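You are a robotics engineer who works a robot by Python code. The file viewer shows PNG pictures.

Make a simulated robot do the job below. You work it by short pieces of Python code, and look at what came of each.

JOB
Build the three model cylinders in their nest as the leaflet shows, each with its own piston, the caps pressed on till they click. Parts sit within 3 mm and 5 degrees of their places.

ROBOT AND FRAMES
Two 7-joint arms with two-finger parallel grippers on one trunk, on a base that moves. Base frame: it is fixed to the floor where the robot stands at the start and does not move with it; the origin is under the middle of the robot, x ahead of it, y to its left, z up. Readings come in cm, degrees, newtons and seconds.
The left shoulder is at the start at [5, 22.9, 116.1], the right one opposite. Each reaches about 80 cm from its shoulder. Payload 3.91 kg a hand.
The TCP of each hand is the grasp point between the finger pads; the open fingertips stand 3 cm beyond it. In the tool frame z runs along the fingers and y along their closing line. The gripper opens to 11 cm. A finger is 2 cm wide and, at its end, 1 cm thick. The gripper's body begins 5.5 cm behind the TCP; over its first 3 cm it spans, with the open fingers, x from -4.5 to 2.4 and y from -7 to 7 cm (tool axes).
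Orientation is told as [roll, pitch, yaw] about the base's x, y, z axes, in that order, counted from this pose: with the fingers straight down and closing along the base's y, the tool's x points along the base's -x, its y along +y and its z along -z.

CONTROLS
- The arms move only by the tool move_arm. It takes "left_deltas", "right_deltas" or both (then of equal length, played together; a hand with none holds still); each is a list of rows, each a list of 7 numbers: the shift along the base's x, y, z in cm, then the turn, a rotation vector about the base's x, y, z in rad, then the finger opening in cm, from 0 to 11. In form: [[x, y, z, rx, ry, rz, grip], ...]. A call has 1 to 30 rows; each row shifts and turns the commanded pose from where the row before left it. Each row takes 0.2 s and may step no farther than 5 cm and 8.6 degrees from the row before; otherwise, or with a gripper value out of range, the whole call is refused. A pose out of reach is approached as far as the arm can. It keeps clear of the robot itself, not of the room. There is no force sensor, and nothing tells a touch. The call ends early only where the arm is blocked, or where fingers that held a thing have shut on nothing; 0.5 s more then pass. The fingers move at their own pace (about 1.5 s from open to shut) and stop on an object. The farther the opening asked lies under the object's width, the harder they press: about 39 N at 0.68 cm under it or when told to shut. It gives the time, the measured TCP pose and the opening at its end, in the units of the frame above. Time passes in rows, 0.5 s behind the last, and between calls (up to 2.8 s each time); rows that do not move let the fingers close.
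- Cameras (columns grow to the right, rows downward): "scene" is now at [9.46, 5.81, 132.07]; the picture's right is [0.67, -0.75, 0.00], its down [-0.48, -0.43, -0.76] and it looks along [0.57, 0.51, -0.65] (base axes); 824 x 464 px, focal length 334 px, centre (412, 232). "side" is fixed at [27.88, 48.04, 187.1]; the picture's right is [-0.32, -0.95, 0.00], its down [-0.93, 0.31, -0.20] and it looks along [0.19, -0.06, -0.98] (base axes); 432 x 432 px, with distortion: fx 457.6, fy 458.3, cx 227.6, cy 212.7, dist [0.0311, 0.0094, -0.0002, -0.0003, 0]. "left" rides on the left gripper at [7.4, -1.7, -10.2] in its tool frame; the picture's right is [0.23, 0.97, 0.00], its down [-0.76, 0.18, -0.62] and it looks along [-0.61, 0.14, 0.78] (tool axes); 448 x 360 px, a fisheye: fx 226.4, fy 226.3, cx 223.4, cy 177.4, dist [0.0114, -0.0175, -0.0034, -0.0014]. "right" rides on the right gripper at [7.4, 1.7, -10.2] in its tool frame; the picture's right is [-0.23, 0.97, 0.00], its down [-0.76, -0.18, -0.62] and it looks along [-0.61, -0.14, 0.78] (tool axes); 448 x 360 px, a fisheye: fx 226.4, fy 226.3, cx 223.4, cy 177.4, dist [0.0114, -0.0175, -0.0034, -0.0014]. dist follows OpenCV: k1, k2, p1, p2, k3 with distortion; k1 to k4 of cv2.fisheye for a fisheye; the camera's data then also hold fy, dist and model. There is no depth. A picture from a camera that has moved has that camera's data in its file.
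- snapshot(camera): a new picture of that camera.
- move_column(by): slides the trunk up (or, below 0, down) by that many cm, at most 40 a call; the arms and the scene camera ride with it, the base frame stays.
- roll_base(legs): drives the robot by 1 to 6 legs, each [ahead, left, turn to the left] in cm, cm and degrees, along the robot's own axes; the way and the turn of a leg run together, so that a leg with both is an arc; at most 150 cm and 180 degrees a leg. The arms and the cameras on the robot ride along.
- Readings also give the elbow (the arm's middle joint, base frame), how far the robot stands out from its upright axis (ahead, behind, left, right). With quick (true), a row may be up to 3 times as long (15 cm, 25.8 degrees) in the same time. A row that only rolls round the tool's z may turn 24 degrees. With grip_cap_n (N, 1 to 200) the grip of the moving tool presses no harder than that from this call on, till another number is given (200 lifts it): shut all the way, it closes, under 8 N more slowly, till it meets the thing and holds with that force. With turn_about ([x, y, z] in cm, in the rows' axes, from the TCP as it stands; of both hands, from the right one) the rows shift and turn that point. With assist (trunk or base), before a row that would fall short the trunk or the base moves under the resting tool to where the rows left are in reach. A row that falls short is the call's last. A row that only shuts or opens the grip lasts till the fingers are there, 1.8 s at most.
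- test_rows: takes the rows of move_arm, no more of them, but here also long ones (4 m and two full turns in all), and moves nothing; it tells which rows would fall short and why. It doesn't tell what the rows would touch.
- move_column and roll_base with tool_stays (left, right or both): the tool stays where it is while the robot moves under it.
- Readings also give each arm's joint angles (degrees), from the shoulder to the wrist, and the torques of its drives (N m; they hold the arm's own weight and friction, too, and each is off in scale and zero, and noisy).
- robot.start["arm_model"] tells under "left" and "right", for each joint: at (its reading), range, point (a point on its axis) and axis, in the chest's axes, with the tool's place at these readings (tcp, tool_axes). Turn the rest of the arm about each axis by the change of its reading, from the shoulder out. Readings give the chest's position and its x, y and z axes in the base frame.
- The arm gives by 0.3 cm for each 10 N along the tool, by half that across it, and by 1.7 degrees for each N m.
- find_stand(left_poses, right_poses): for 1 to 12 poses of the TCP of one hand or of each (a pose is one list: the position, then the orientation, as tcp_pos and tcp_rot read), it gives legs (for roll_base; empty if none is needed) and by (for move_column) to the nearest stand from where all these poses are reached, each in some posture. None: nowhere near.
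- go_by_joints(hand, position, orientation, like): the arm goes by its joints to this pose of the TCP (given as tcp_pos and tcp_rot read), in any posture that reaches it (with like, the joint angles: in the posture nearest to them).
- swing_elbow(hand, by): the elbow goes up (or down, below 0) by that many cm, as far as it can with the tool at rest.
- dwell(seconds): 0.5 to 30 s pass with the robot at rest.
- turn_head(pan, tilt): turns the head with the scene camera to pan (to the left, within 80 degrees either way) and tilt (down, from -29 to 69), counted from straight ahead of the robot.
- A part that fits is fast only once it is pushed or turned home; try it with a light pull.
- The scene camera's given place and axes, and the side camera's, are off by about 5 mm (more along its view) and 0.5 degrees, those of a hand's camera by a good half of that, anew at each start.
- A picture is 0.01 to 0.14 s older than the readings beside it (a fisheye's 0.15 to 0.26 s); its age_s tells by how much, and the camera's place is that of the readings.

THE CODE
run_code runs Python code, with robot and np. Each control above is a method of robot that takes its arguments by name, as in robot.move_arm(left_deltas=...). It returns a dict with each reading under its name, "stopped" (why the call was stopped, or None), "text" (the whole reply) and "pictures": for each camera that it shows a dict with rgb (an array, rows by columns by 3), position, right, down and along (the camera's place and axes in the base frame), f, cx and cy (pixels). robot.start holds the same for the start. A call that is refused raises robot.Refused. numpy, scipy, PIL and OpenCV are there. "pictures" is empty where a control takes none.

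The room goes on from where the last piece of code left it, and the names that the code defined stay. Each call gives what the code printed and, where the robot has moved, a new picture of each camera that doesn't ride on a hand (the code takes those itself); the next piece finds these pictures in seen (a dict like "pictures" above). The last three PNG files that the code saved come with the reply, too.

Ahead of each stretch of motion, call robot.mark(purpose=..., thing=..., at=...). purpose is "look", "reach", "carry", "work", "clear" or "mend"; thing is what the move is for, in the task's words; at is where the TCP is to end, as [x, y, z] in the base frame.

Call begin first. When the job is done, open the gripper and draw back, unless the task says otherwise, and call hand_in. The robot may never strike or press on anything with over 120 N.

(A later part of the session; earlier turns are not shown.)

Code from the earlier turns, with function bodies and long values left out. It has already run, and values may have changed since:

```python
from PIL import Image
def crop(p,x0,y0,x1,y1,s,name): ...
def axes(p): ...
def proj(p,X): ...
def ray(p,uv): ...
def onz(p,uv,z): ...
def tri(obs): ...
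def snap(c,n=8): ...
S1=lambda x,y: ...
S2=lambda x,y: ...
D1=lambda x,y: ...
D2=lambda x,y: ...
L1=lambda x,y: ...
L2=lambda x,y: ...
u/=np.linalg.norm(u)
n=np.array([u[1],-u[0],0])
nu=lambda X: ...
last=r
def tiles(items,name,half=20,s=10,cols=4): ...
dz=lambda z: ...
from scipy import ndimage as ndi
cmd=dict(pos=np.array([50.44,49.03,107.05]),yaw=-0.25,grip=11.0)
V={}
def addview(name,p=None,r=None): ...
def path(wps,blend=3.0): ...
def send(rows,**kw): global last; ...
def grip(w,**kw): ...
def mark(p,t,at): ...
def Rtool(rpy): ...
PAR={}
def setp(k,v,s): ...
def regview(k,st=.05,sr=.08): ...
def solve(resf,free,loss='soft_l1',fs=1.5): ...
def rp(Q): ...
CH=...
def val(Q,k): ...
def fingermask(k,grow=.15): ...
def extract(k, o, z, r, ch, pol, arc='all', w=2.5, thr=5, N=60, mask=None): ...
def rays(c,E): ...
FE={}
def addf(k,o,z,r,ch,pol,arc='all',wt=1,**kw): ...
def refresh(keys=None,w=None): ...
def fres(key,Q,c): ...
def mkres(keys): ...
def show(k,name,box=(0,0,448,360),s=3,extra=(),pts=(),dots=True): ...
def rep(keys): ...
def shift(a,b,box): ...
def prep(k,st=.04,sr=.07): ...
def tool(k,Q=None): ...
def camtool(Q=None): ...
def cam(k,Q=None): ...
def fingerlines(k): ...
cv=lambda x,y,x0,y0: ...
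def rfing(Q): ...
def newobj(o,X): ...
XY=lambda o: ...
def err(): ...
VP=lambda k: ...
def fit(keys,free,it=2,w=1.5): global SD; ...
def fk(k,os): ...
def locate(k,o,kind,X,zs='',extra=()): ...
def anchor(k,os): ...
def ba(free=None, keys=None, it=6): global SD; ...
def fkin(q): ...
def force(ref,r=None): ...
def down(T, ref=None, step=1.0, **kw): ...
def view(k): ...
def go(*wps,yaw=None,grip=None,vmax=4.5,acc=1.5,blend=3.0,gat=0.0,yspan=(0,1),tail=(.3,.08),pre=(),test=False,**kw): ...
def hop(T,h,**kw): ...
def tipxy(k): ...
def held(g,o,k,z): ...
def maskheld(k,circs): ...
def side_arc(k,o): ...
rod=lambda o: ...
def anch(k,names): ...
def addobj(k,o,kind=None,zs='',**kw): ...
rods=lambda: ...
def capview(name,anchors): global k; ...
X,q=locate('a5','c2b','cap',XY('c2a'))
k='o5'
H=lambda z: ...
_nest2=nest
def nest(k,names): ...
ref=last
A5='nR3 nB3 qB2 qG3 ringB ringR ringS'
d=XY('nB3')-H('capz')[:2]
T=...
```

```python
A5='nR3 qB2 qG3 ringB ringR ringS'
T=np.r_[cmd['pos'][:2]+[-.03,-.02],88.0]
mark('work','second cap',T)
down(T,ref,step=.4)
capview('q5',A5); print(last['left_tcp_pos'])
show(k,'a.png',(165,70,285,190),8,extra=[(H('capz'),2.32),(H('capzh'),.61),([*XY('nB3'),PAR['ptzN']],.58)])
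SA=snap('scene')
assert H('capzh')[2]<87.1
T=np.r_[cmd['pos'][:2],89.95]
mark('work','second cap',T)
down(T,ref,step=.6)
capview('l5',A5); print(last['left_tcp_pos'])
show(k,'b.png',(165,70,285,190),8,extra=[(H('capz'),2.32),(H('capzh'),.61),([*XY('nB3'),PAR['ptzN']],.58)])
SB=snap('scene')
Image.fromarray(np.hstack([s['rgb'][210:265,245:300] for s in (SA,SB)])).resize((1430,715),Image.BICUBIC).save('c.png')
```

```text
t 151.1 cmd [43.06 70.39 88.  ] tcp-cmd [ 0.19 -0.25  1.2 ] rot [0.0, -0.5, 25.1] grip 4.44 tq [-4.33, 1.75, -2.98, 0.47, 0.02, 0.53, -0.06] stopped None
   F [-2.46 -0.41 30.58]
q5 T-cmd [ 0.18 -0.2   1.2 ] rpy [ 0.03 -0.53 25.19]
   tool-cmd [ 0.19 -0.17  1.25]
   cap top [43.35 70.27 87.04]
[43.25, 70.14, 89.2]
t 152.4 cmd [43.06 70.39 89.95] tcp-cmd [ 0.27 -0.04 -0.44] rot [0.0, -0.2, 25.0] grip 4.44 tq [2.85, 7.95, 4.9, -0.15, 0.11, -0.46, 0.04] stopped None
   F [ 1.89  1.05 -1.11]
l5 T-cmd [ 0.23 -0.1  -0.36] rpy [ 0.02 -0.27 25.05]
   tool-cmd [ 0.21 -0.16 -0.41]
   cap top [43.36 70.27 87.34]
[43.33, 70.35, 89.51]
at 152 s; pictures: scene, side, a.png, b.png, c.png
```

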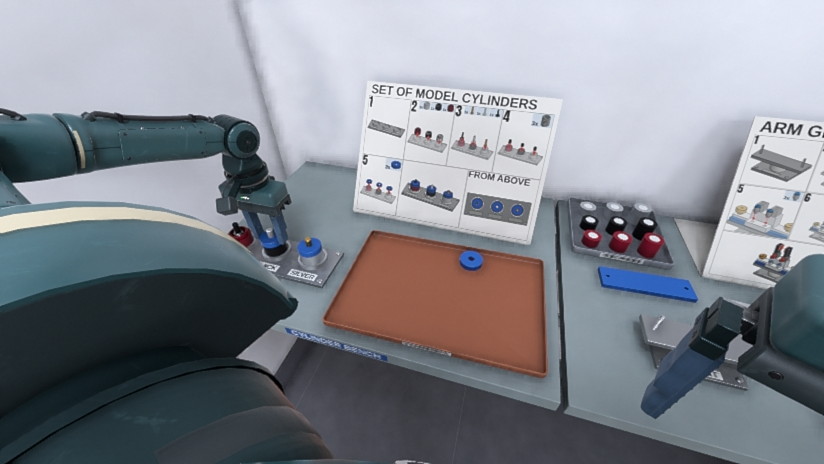

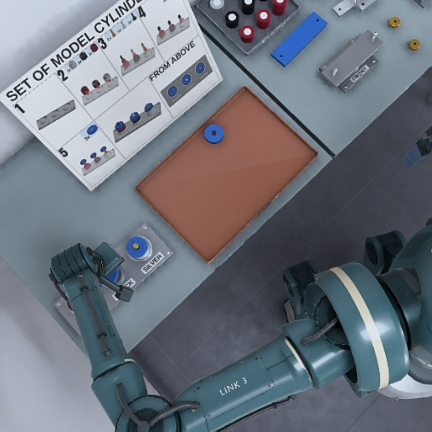

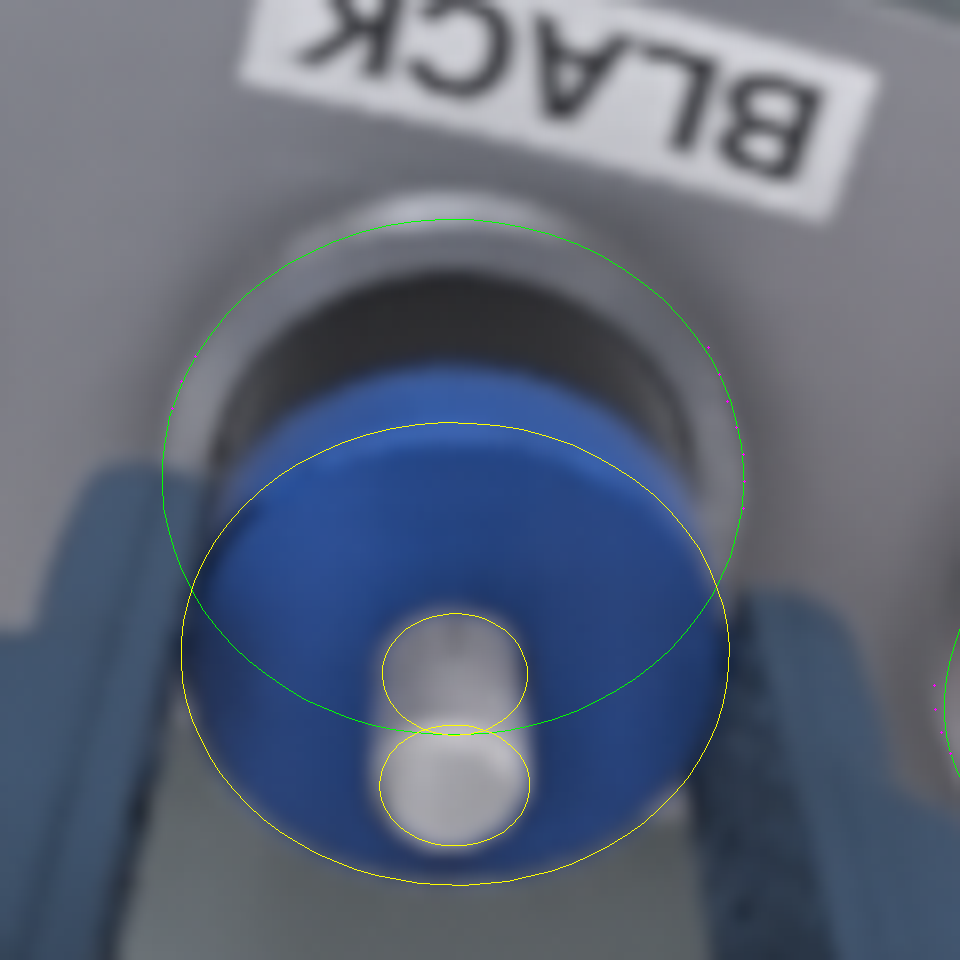

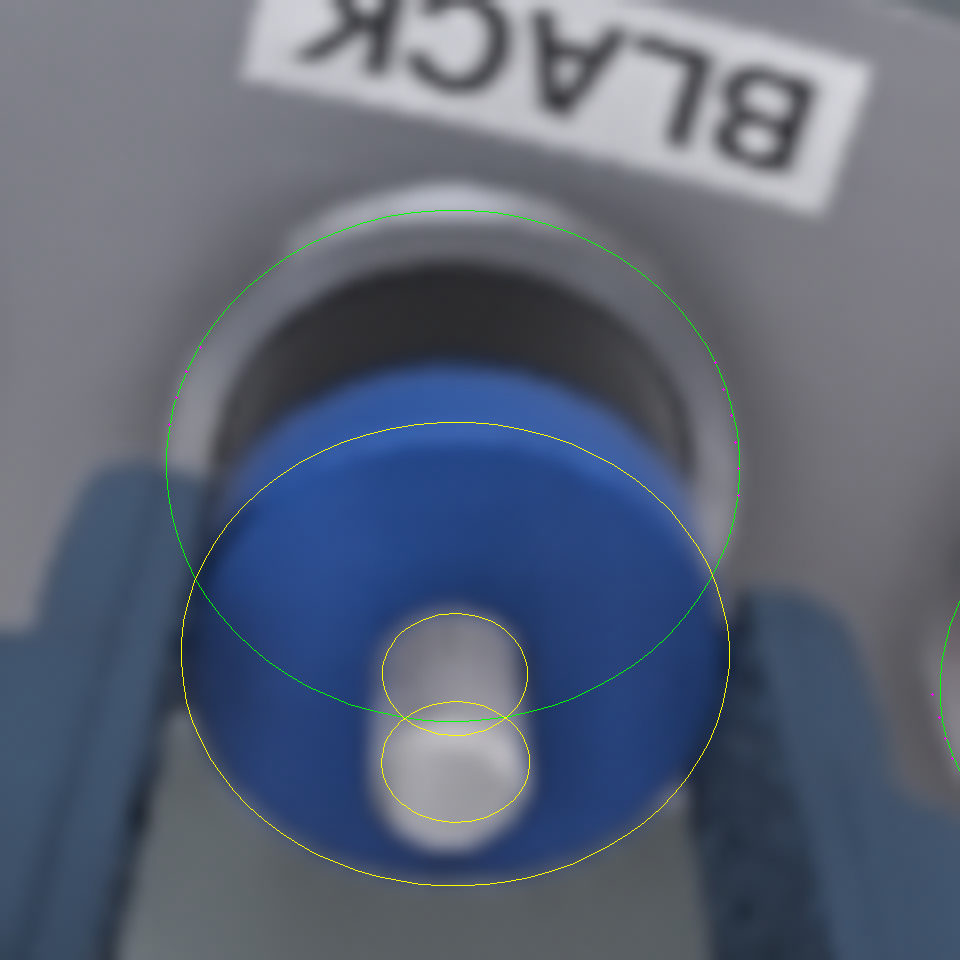

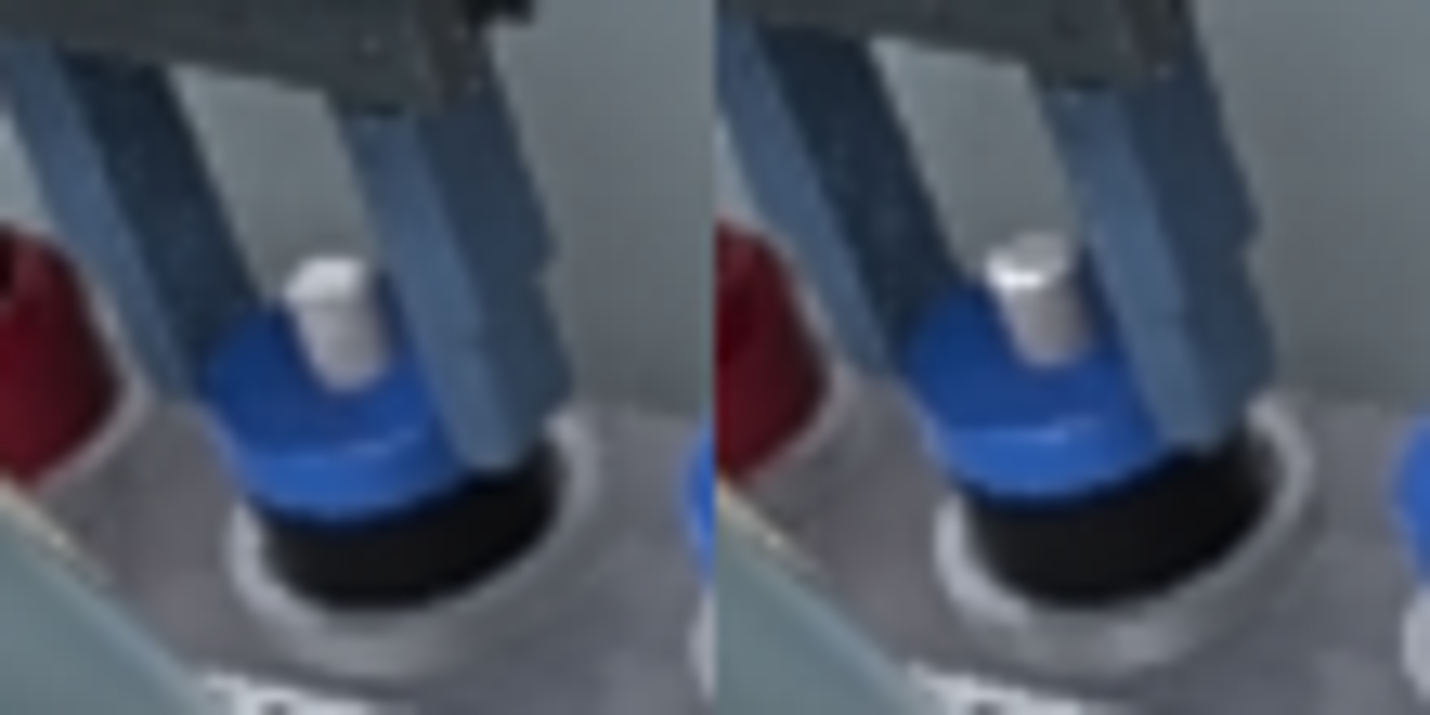

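```python
T=np.r_[cmd['pos'][:2],89.2]
mark('work','second cap',T)
down(T,ref,step=.4)
mark('clear','second cap',cmd['pos']+dz(.25))
send([[0,0,.25,0,0,0,0],[0,0,0,0,0,0,6.4]])
k='r5'; view(k); maskheld(k,rods()); anch(k,A5)
show(k,'c.png',(165,70,285,190),8,extra=[([*XY('ringB'),86.94],2.32)])
T=[*(XY('cap3')-[.2,-.13]),88.1]
mark('reach','third cap',T)
go([*cmd['pos'][:2],94.6],[*T[:2],92.0],T,blend=2.5)
view('h6'); locate('h6','c3a','cap',XY('cap3')); print(XY('cap3'))
show('h6','a.png',(0,0,448,220),4)
```

```text
t 153.1 cmd [43.06 70.39 89.2 ] tcp-cmd [ 0.28 -0.21  0.1 ] rot [0.0, -0.3, 25.0] grip 4.44 tq [0.53, 5.41, 3.59, -0.49, -0.01, -0.03, 0.07] stopped None
   F [-0.11  0.05  6.91]
t 154.0 cmd [43.06 70.39 89.45] tcp-cmd [ 0.24 -0.19 -0.16] rot [0.0, -0.2, 25.0] grip 6.33 tq [2.84, 7.61, 4.92, -0.26, 0.03, 0.07, -0.04] stopped None
r5 T-cmd [ 0.18 -0.17 -0.18] rpy [-0.01 -0.25 25.05]
   tool-cmd [ 0.15 -0.15 -0.21]
t 157.4 cmd [67.48 37.81 88.1 ] tcp-cmd [-0.03 -0.16 -0.13] rot [0.0, -0.2, 25.0] grip 6.33 tq [12.51, 2.24, 5.34, 1.4, 0.02, -0.08, 0.0] stopped None
   q [70.7, 44.9, -76.3, 80.4, 76.5, -87.5, 59.5] elbow [41.62, 52.92, 108.81]
h6 T-cmd [ 0.01 -0.13 -0.14] rpy [-0.05 -0.25 25.05]
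c3a [67.55 37.68] rel tool [-0.04 -0.02] [] [(59, 0.39), (24, 0.31), (21, 0.52)]
[67.68 37.68]
at 157 s; pictures: scene, side, c.png, a.png
```

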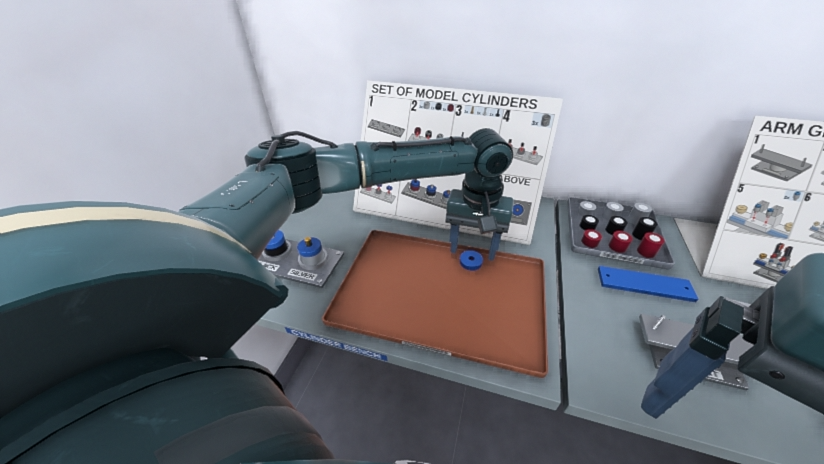

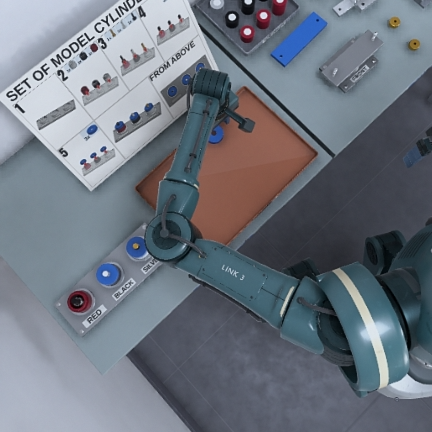

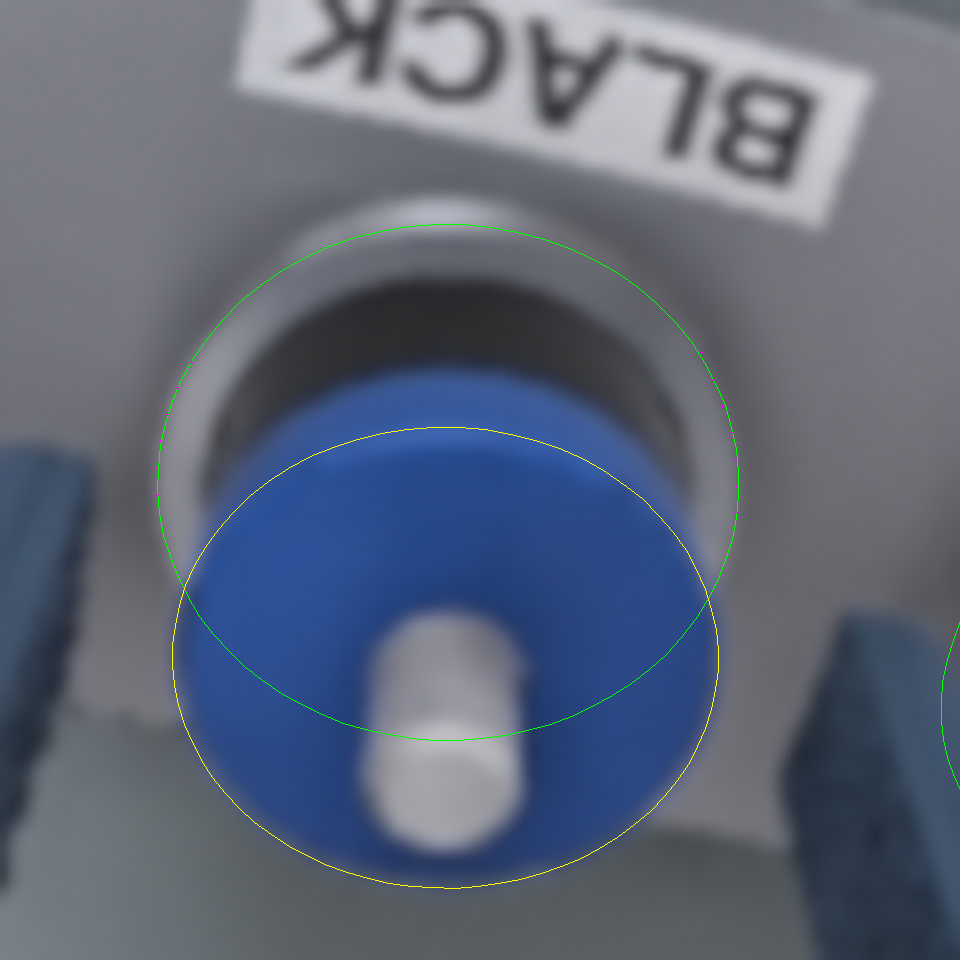

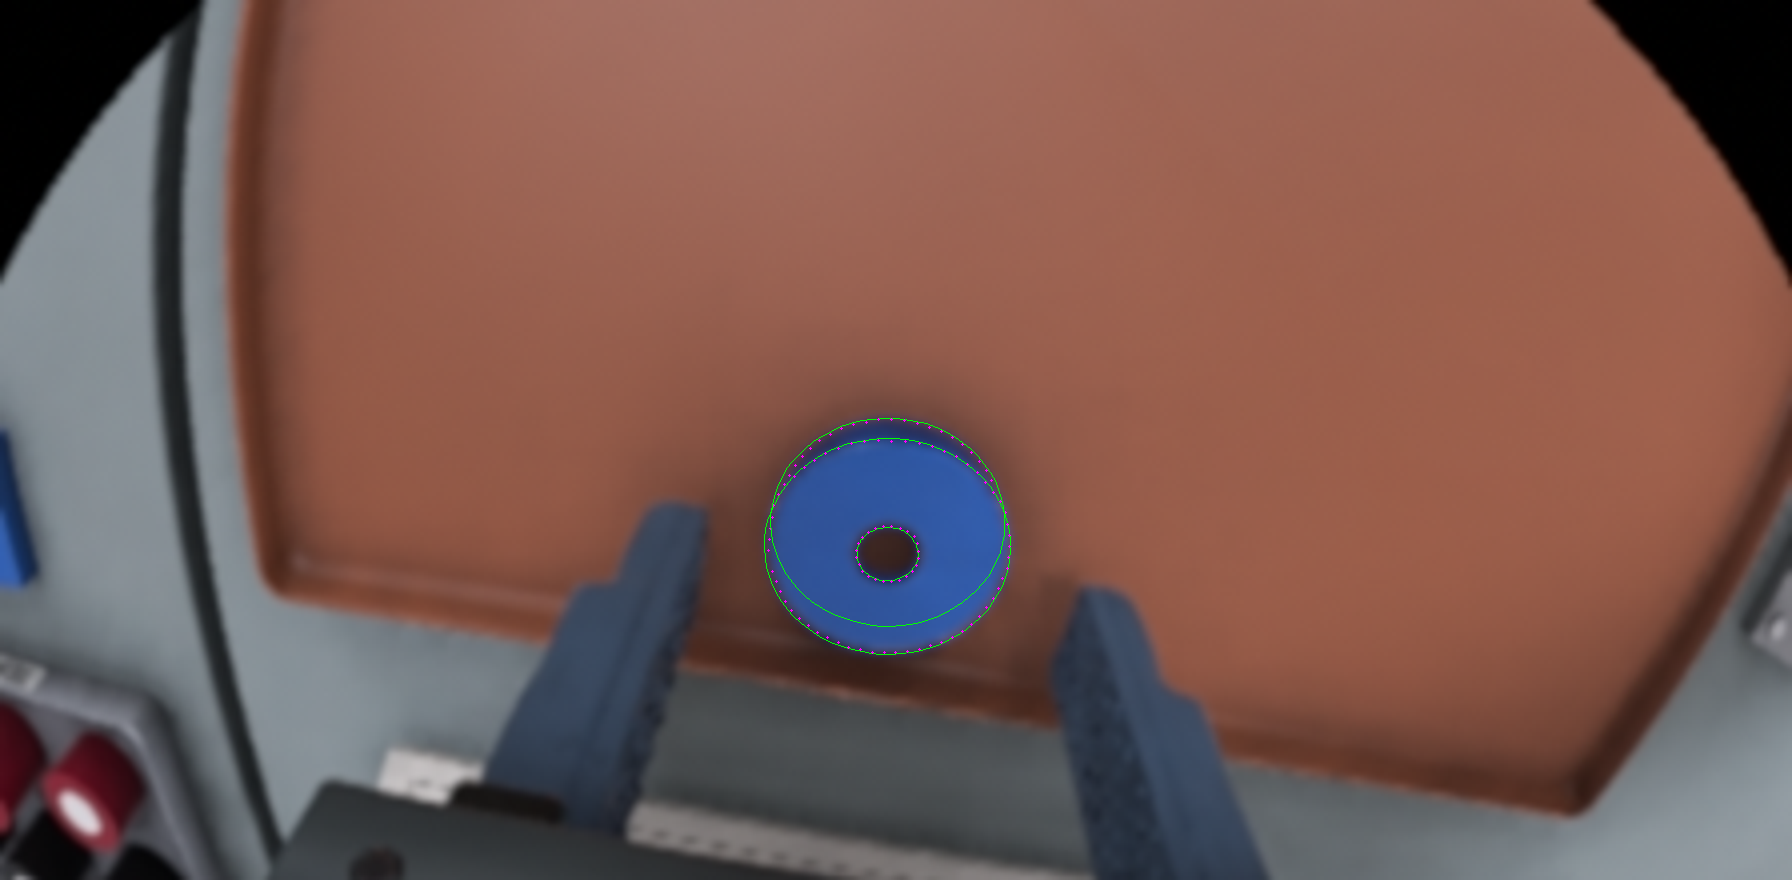

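```python
T=[*(cmd['pos'][:2]+[.06,.01]),85.95]
mark('reach','third cap',T); ref=last
cmd['grip']=6.0
down(T,ref,step=.9)
view('a6'); assert -.45<err()[2]<0
X,q=locate('a6','c3b','cap',XY('cap3'))
assert np.linalg.norm(X-XY('cap3'))<.3 and sum(v[0] for v in q.values())>60
grip(0)
view('g6'); locate('g6','c3c','cap',XY('c3b'),extra=['g6_t2']); print(tool('g6')[0])
show('g6','c.png',(170,90,280,190),9)
assert 4.3<last['left_grip_width']<4.7
T0,R_=tool('g6'); off=XY('c3c')-T0[:2]
T=[*(XY('qB2')-off-[.14,-.1]),92.15]
mark('carry','third cap',T)
go([*cmd['pos'][:2],92],[52,60,95.0],[*T[:2],95.2],T,blend=2.6)
last=robot.dwell(seconds=0.5); print(err())
k='o6'; view(k); H=lambda z:held('g6','c3c',k,z)
maskheld(k,[(H('trayz')-dz(.2),H('capz'),2.45)]+rods())
newobj('kB',XY('ringB')); setp('kBz',86.95,.3); newobj('qW3',XY('ringB'))
nest(k,'kS qG3 kB qW3 ringB ringR ringS'); nest('r5','kB qW3 kS'); nest('r4','kS qG3')
ba(it=4); refresh(w=1.5); ba(it=3); rep(['nR3x','nR3y','qB2x','qB2y','qW3x','qW3y','kBx','kBy','kBz','kSx','kSy','kSz','qG3x','qG3y'])
d=XY('qB2')-H('capz')[:2]; print('d',d,H('capzh'),'T-cmd',tool(k)[0]-cmd['pos'],tool('g6')[0])
show(k,'a.png',(0,0,448,220),4)
show(k,'b.png',(165,70,285,190),8,extra=[(H('capz'),2.32),(H('trayz'),2.3),(H('capzh'),.61),([*XY('qB2'),PAR['ptzN']],.58),([*XY('nR3'),PAR['bszN']],2.28)])
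```

```text
t 158.5 cmd [67.54 37.82 85.95] tcp-cmd [ 0.12 -0.05 -0.14] rot [0.0, -0.2, 25.0] grip 5.95 tq [12.37, 2.16, 5.3, 1.52, 0.0, 0.0, -0.01] stopped None
   F [-0.32  0.17  0.41]
a6 T-cmd [ 0.08 -0.07 -0.18] rpy [-0.04 -0.32 25.06]
c3b [67.74 37.81] rel tool [-0.12  0.  ] [] [(52, 0.22), (24, 0.46), (20, 0.19)]
t 159.6 cmd [67.54 37.82 85.95] tcp-cmd [ 0.12 -0.06 -0.15] rot [0.0, -0.2, 25.0] grip 4.48 tq [12.75, 2.71, 5.39, 1.49, 0.08, -0.05, 0.01] stopped None
g6 T-cmd [ 0.07 -0.08 -0.18] rpy [-0.04 -0.32 25.05]
c3c [67.67 37.73] rel tool [-0.04 -0.03] [np.float64(-0.08)] [(39, 0.19), (24, 0.52), (19, 0.21)]
[67.61 37.74 85.68]
t 163.5 cmd [39.7  78.01 92.15] tcp-cmd [ 0.14 -0.11 -0.09] rot [0.3, -0.2, 25.0] grip 4.48 tq [1.41, 7.66, 5.23, -0.51, 0.07, -0.08, 0.06] stopped None
   q [65.6, 103.9, -83.1, 78.4, 99.0, -74.7, -1.1] elbow [14.51, 63.21, 118.55]
[ 0.13 -0.12 -0.09]
o6 T-cmd [ 0.13 -0.15 -0.09] rpy [ 0.28 -0.21 25.  ]
med res px 0.184
med res px 0.189
nR3x 39.90(0.03), nR3y 77.97(0.03), qB2x 39.92(0.03), qB2y 77.93(0.03), qW3x 43.36(0.04), qW3y 70.22(0.03), kBx 43.38(0.04), kBy 70.26(0.03), kBz 86.89(0.05), kSx 46.88(0.03), kSy 62.48(0.03), kSz 86.91(0.05), qG3x 46.86(0.03), qG3y 62.46(0.03)
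d [0.09 0.14] [39.83 77.79 89.99] T-cmd [ 0.07 -0.21 -0.11] [67.61 37.74 85.68]
at 164 s; pictures: scene, side, c.png, a.png, b.png
```

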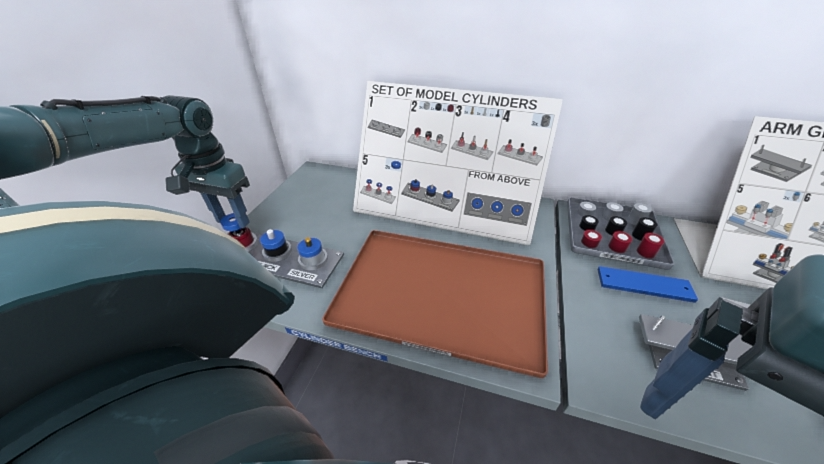

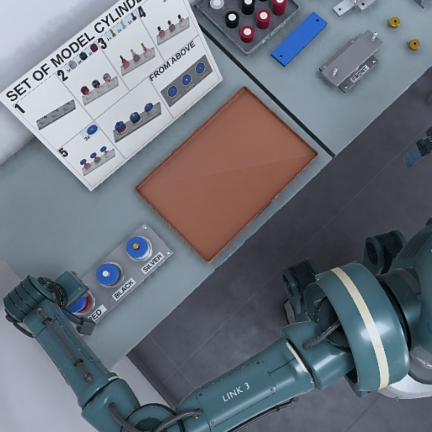

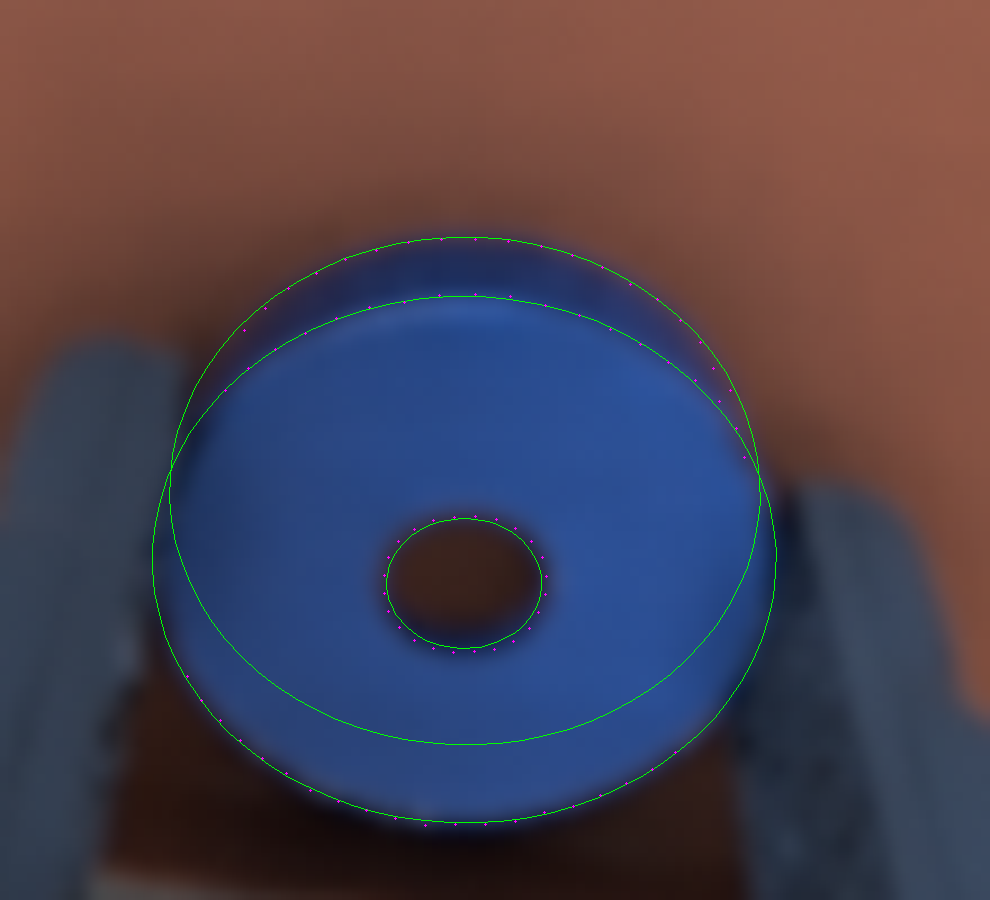

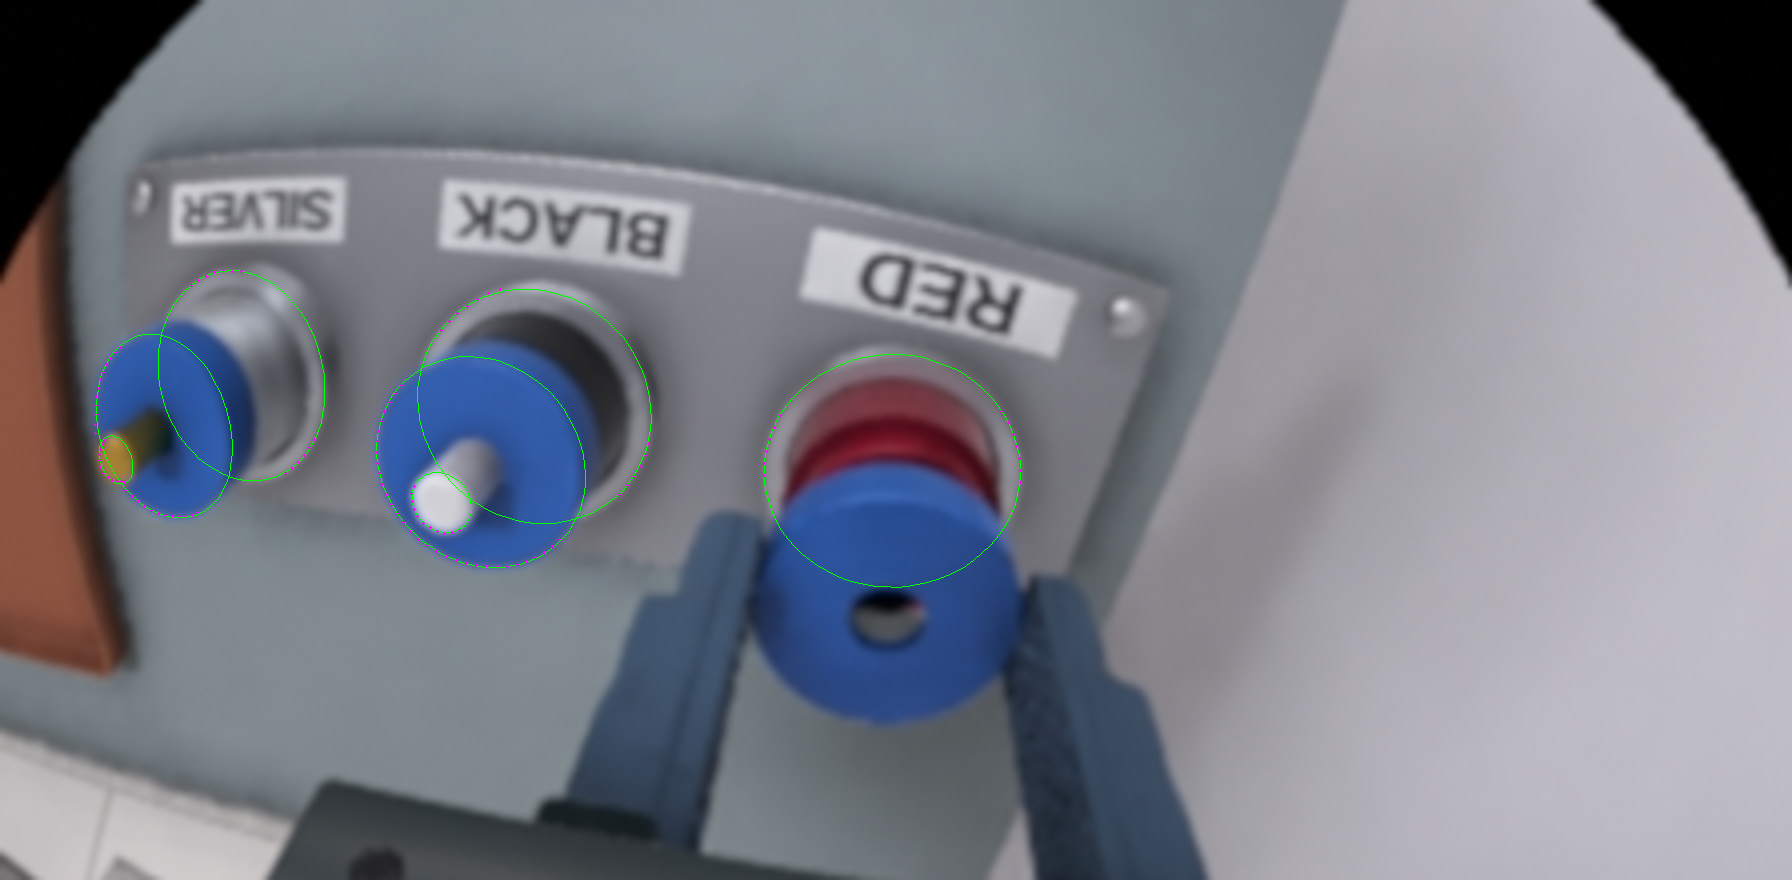

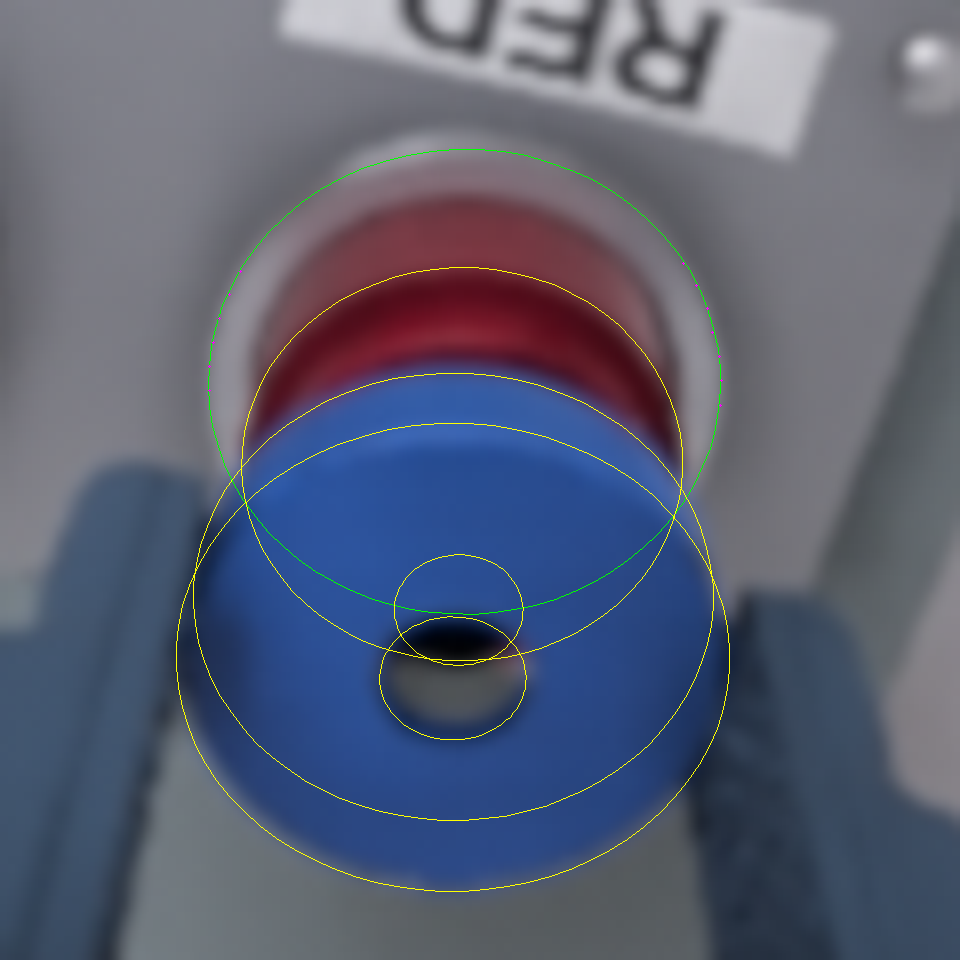

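```python
ref=last; A6='kS qG3 kB qW3 ringB ringR ringS'
T=np.r_[cmd['pos'][:2]+[.09,.08],89.4]
mark('carry','third cap',T)
send([[.07,.06,-.3,0,0,0,0],[.02,.02,-.3,0,0,0,0],[0,0,-.12,0,0,0,0],[0,0,-.04,0,0,0,0]]); print(force(ref))
capview('i6',A6); d=XY('qB2')-H('capz')[:2]; print(d,d@n[:2],d@u[:2])
show(k,'a.png',(165,70,285,190),8,extra=[(H('capz'),2.32),(H('capzh'),.61),([*XY('qB2'),PAR['ptzN']],.58),([*XY('nR3'),PAR['bszN']],2.28)])
show(k,'b.png',(205,138,240,173),24,extra=[(H('capzh'),.61),(H('capzh')-dz(.4),.61),([*XY('qB2'),PAR['ptzN']],.58)],dots=False)
```

```text
t 165.2 cmd [39.79 78.09 91.39] tcp-cmd [ 0.28 -0.28 -0.14] rot [0.3, -0.2, 25.0] grip 4.48 tq [1.61, 7.22, 4.99, -0.41, -0.05, 0.0, 0.04] stopped None
[-0.3  -0.23  0.84]
i6 T-cmd [ 0.21 -0.24 -0.19] rpy [ 0.33 -0.19 25.03]
   tool-cmd [ 0.08 -0.17 -0.08]
   cap top [39.93 77.92 89.25]
[-0.01  0.01] -0.0028610261057561096 0.010868222356206485
at 165 s; pictures: scene, side, a.png, b.png
```

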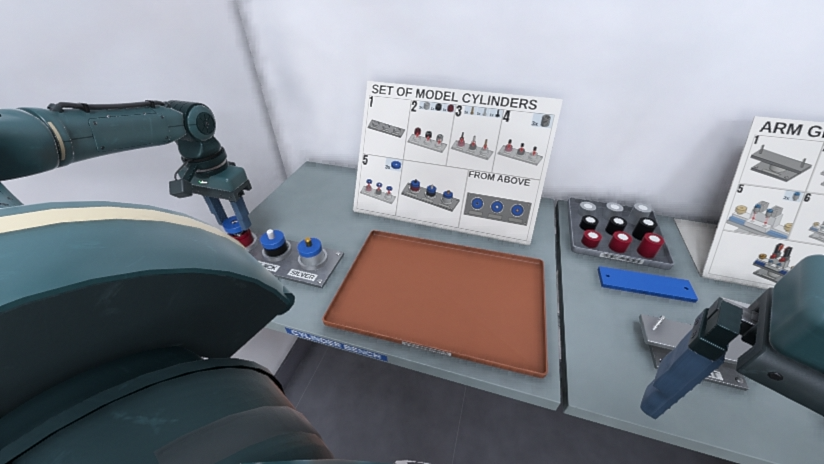

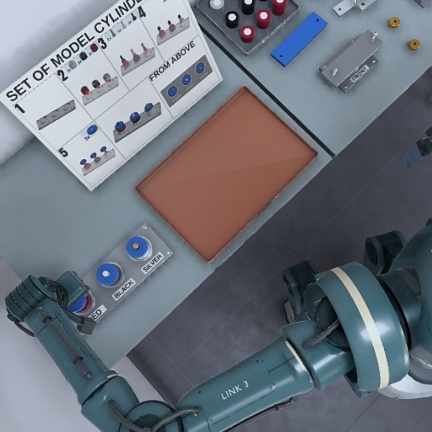

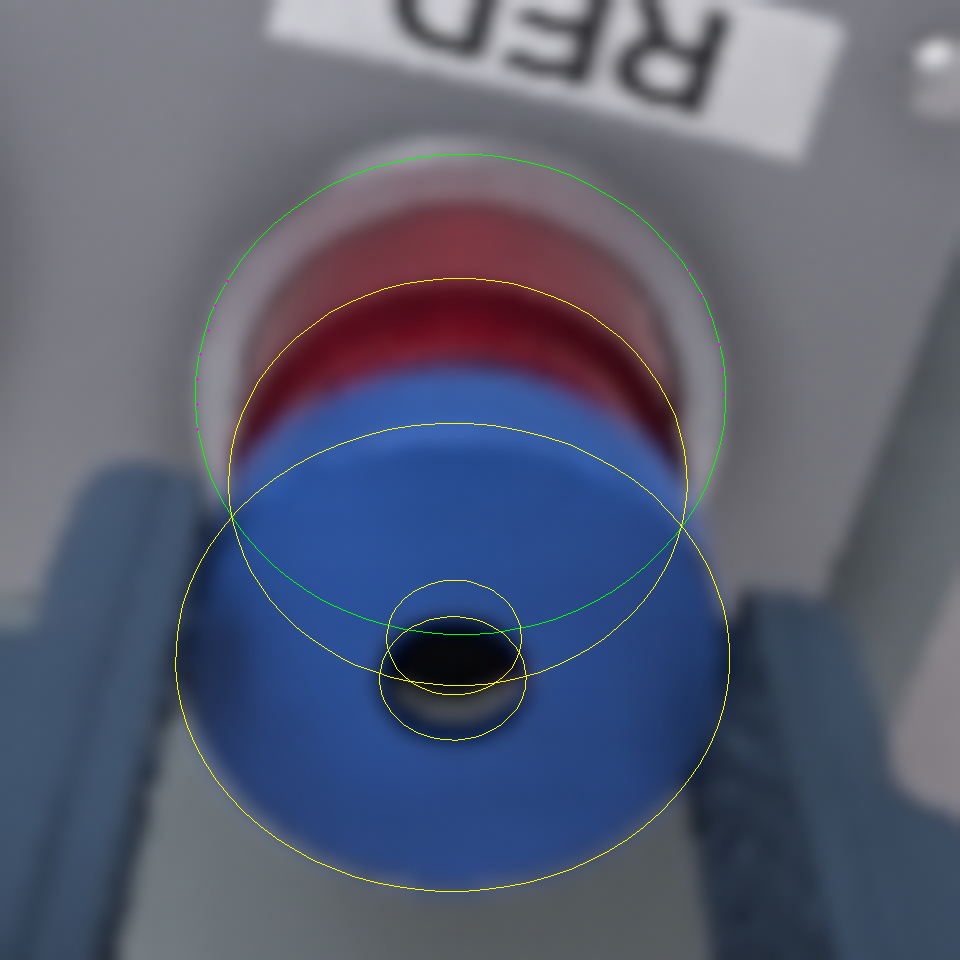

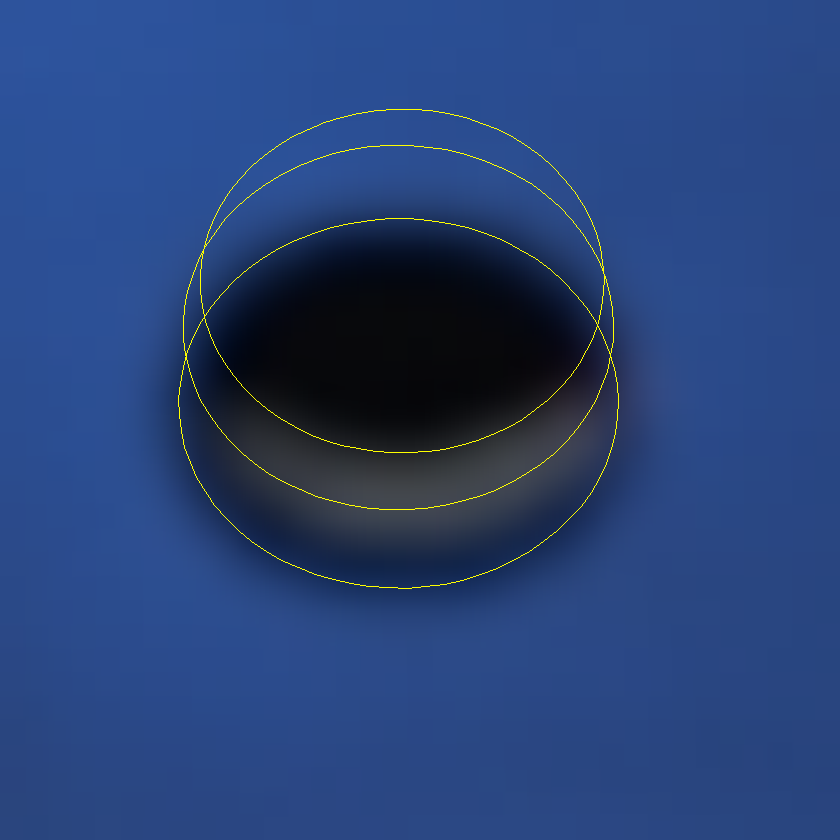

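```python
T=np.r_[cmd['pos'][:2]+[-.02,-.01],89.38]
mark('carry','third cap',T)
down([*T[:2],90.72],ref,step=.4)
capview('i6b',A6); d=XY('nR3')-H('capz')[:2]; print(d)
show(k,'a.png',(165,70,285,190),8,extra=[(H('capz'),2.32),(H('capzh'),.61),([*XY('qB2'),PAR['ptzN']],.58)])
if err()[2]<.08 and force(ref)[2]<3.5:
    T[:2]+=np.clip(.5*d,-.05,.05)
    down(T,ref,step=.6)
    capview('j6',A6)
    show(k,'b.png',(165,70,285,190),8,extra=[(H('capz'),2.32),(H('capzh'),.61),([*XY('qB2'),PAR['ptzN']],.58)])
```

```text
t 166.2 cmd [39.77 78.08 90.72] tcp-cmd [ 0.23 -0.14 -0.21] rot [0.3, -0.2, 25.0] grip 4.48 tq [1.45, 7.44, 4.69, -0.78, -0.02, -0.03, -0.01] stopped None
   F [-0.06 -0.27  1.26]
i6b T-cmd [ 0.13 -0.2  -0.16] rpy [ 0.27 -0.21 25.01]
   tool-cmd [ 0.09 -0.2  -0.12]
   cap top [39.92 77.87 88.54]
[-0.02  0.09]
t 167.3 cmd [39.76 78.12 89.38] tcp-cmd [ 0.21 -0.29  0.07] rot [0.3, -0.2, 25.0] grip 4.48 tq [1.54, 6.63, 4.16, -1.09, 0.13, 0.05, -0.08] stopped None
   F [-0.59 -0.08  3.18]
j6 T-cmd [ 0.19 -0.25 -0.04] rpy [ 0.3  -0.19 24.97]
   tool-cmd [ 0.11 -0.23 -0.1 ]
   cap top [39.92 77.9  87.22]
at 167 s; pictures: scene, side, a.png, b.png
```

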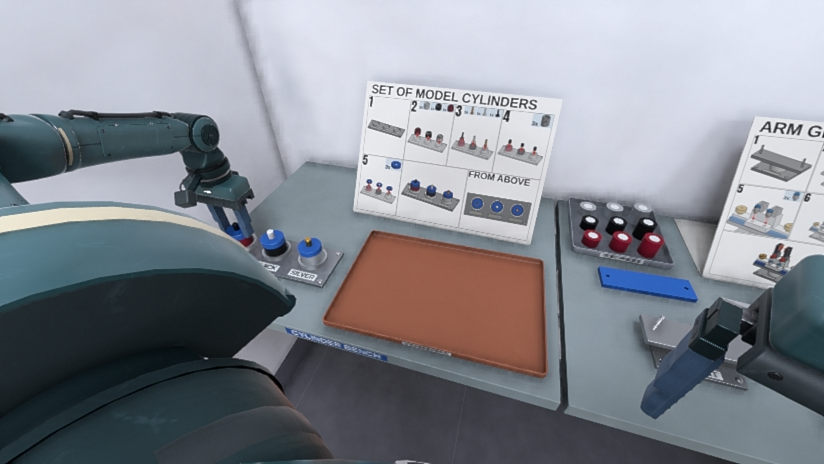

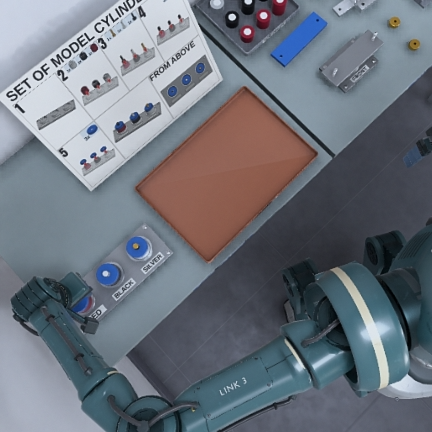

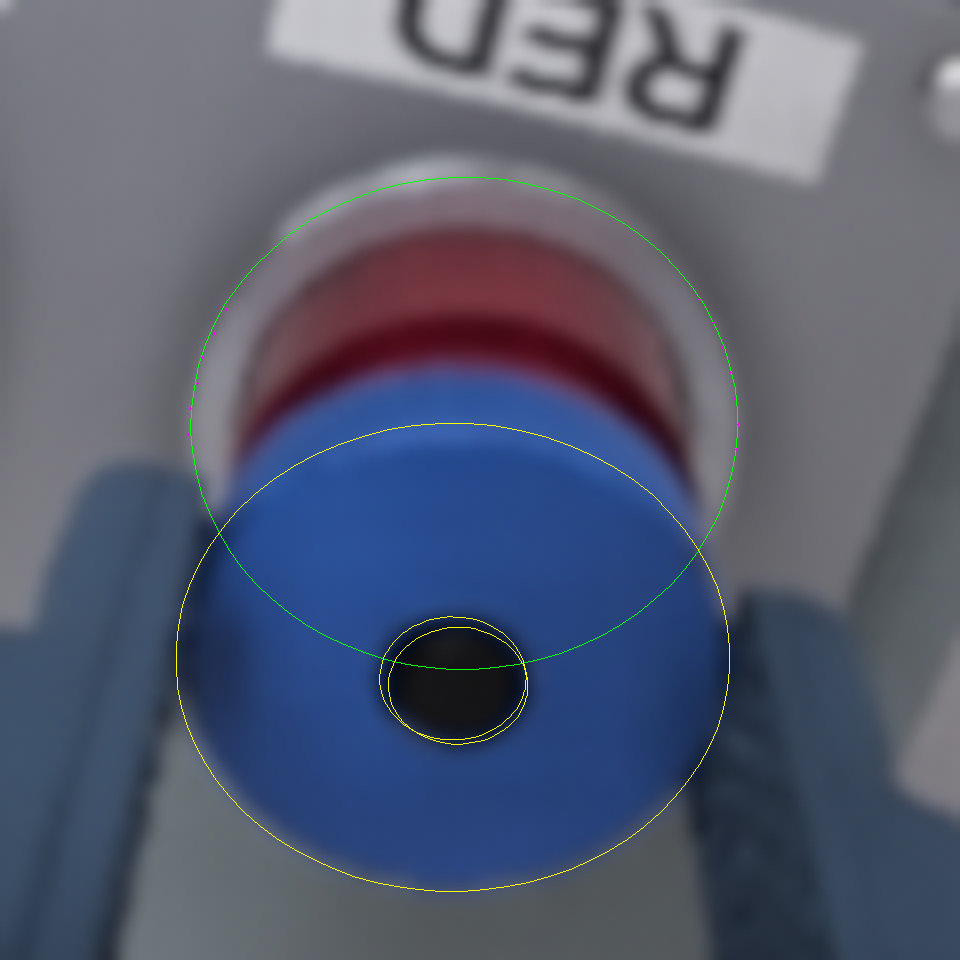

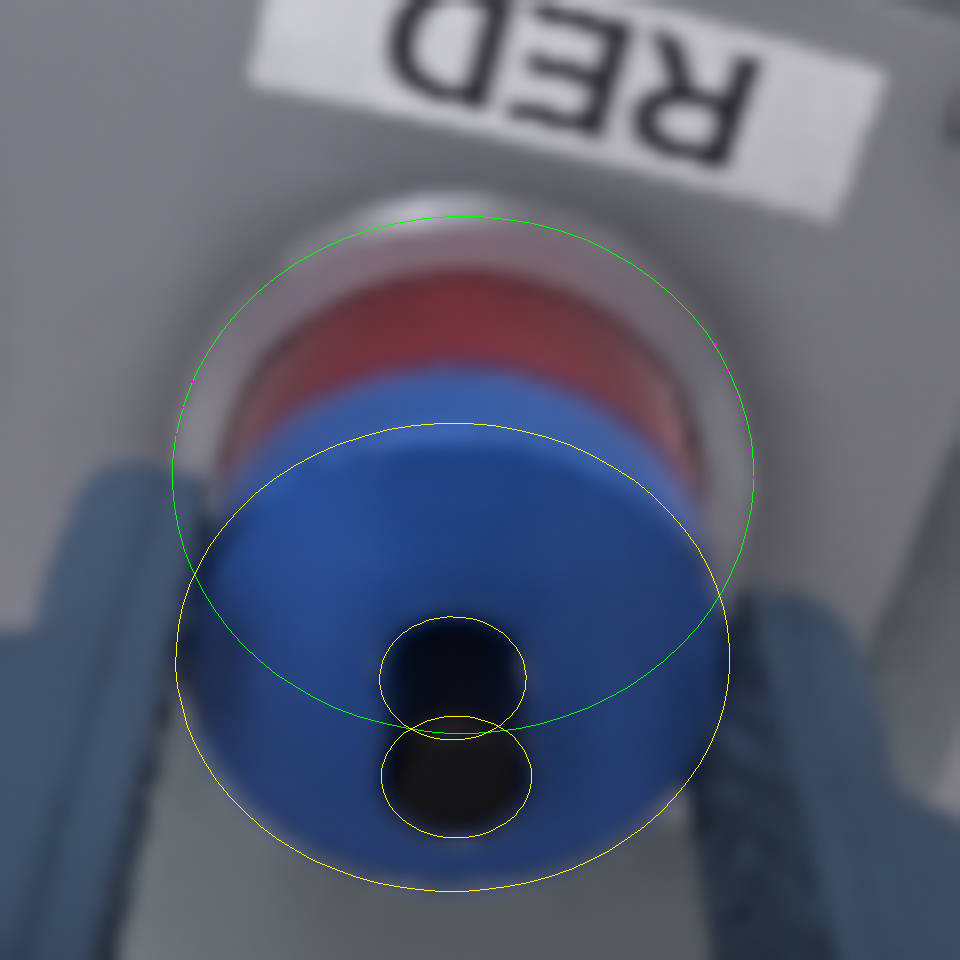

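```python
T=np.r_[cmd['pos'][:2]+[-.01,.03],87.8]
mark('work','third cap',T)
down(T,ref,step=.4)
capview('q6',A6); print(last['left_tcp_pos'])
show(k,'a.png',(165,70,285,190),8,extra=[(H('capz'),2.32),(H('capzh'),.61),([*XY('nR3'),PAR['ptzN']],.58)])
assert H('capzh')[2]<87.13
T=np.r_[cmd['pos'][:2],89.75]
mark('work','third cap',T)
down(T,ref,step=.6)
capview('l6',A6); print(last['left_tcp_pos'])
show(k,'b.png',(165,70,285,190),8,extra=[(H('capz'),2.32),(H('capzh'),.61),([*XY('nR3'),PAR['ptzN']],.58)])
# far edge of each rod's tip in the hand picture: before the press, pressed, pulled
for ks,ch,pol in [(['j4','p4','q4','l4'],'R',-1),(['j5','q5','l5'],'R',-1),(['j6','q6','l6'],'B',1)]:
    out=[]
    for kk in ks:
        ys=np.arange(168,181,.05); col=ndi.map_coordinates(V[kk]['f32']@CH[ch],[ys-.5,np.full_like(ys,221.2)],order=3)
        out.append((kk,round(float(ys[np.argmax(pol*np.gradient(ndi.gaussian_filter1d(col,8)))]),2),round(float(tool(kk)[0][2]),2)))
    print(out)
```

```text
t 168.5 cmd [39.75 78.15 87.8 ] tcp-cmd [ 0.08 -0.18  1.28] rot [0.3, -0.6, 25.2] grip 4.48 tq [-3.59, 0.28, -2.63, 0.58, 0.07, 0.57, -0.04] stopped None
   F [-2.83 -1.46 30.7 ]
q6 T-cmd [ 0.08 -0.14  1.22] rpy [ 0.3  -0.7  25.19]
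   tool-cmd [ 0.1  -0.2   1.31]
   cap top [39.92 77.96 87.05]
[39.83, 77.97, 89.08]
t 169.7 cmd [39.75 78.15 89.75] tcp-cmd [ 0.14 -0.14 -0.18] rot [0.4, 0.0, 25.0] grip 4.48 tq [2.6, 8.12, 5.13, -0.69, 0.11, -0.42, -0.02] stopped None
   F [ 1.17  1.14 -2.48]
l6 T-cmd [ 0.15 -0.16 -0.24] rpy [ 0.37 -0.12 24.98]
   tool-cmd [ 0.14 -0.19 -0.38]
   cap top [39.94 77.96 87.32]
[39.89, 78.01, 89.57]
[('j4', 171.8, 89.5), ('p4', 175.9, 89.08), ('q4', 176.3, 89.06), ('l4', 176.65, 89.2)]
[('j5', 174.25, 89.38), ('q5', 176.25, 89.26), ('l5', 176.3, 89.55)]
[('j6', 174.3, 89.28), ('q6', 175.5, 89.11), ('l6', 175.5, 89.37)]
at 170 s; pictures: scene, side, a.png, b.png
```

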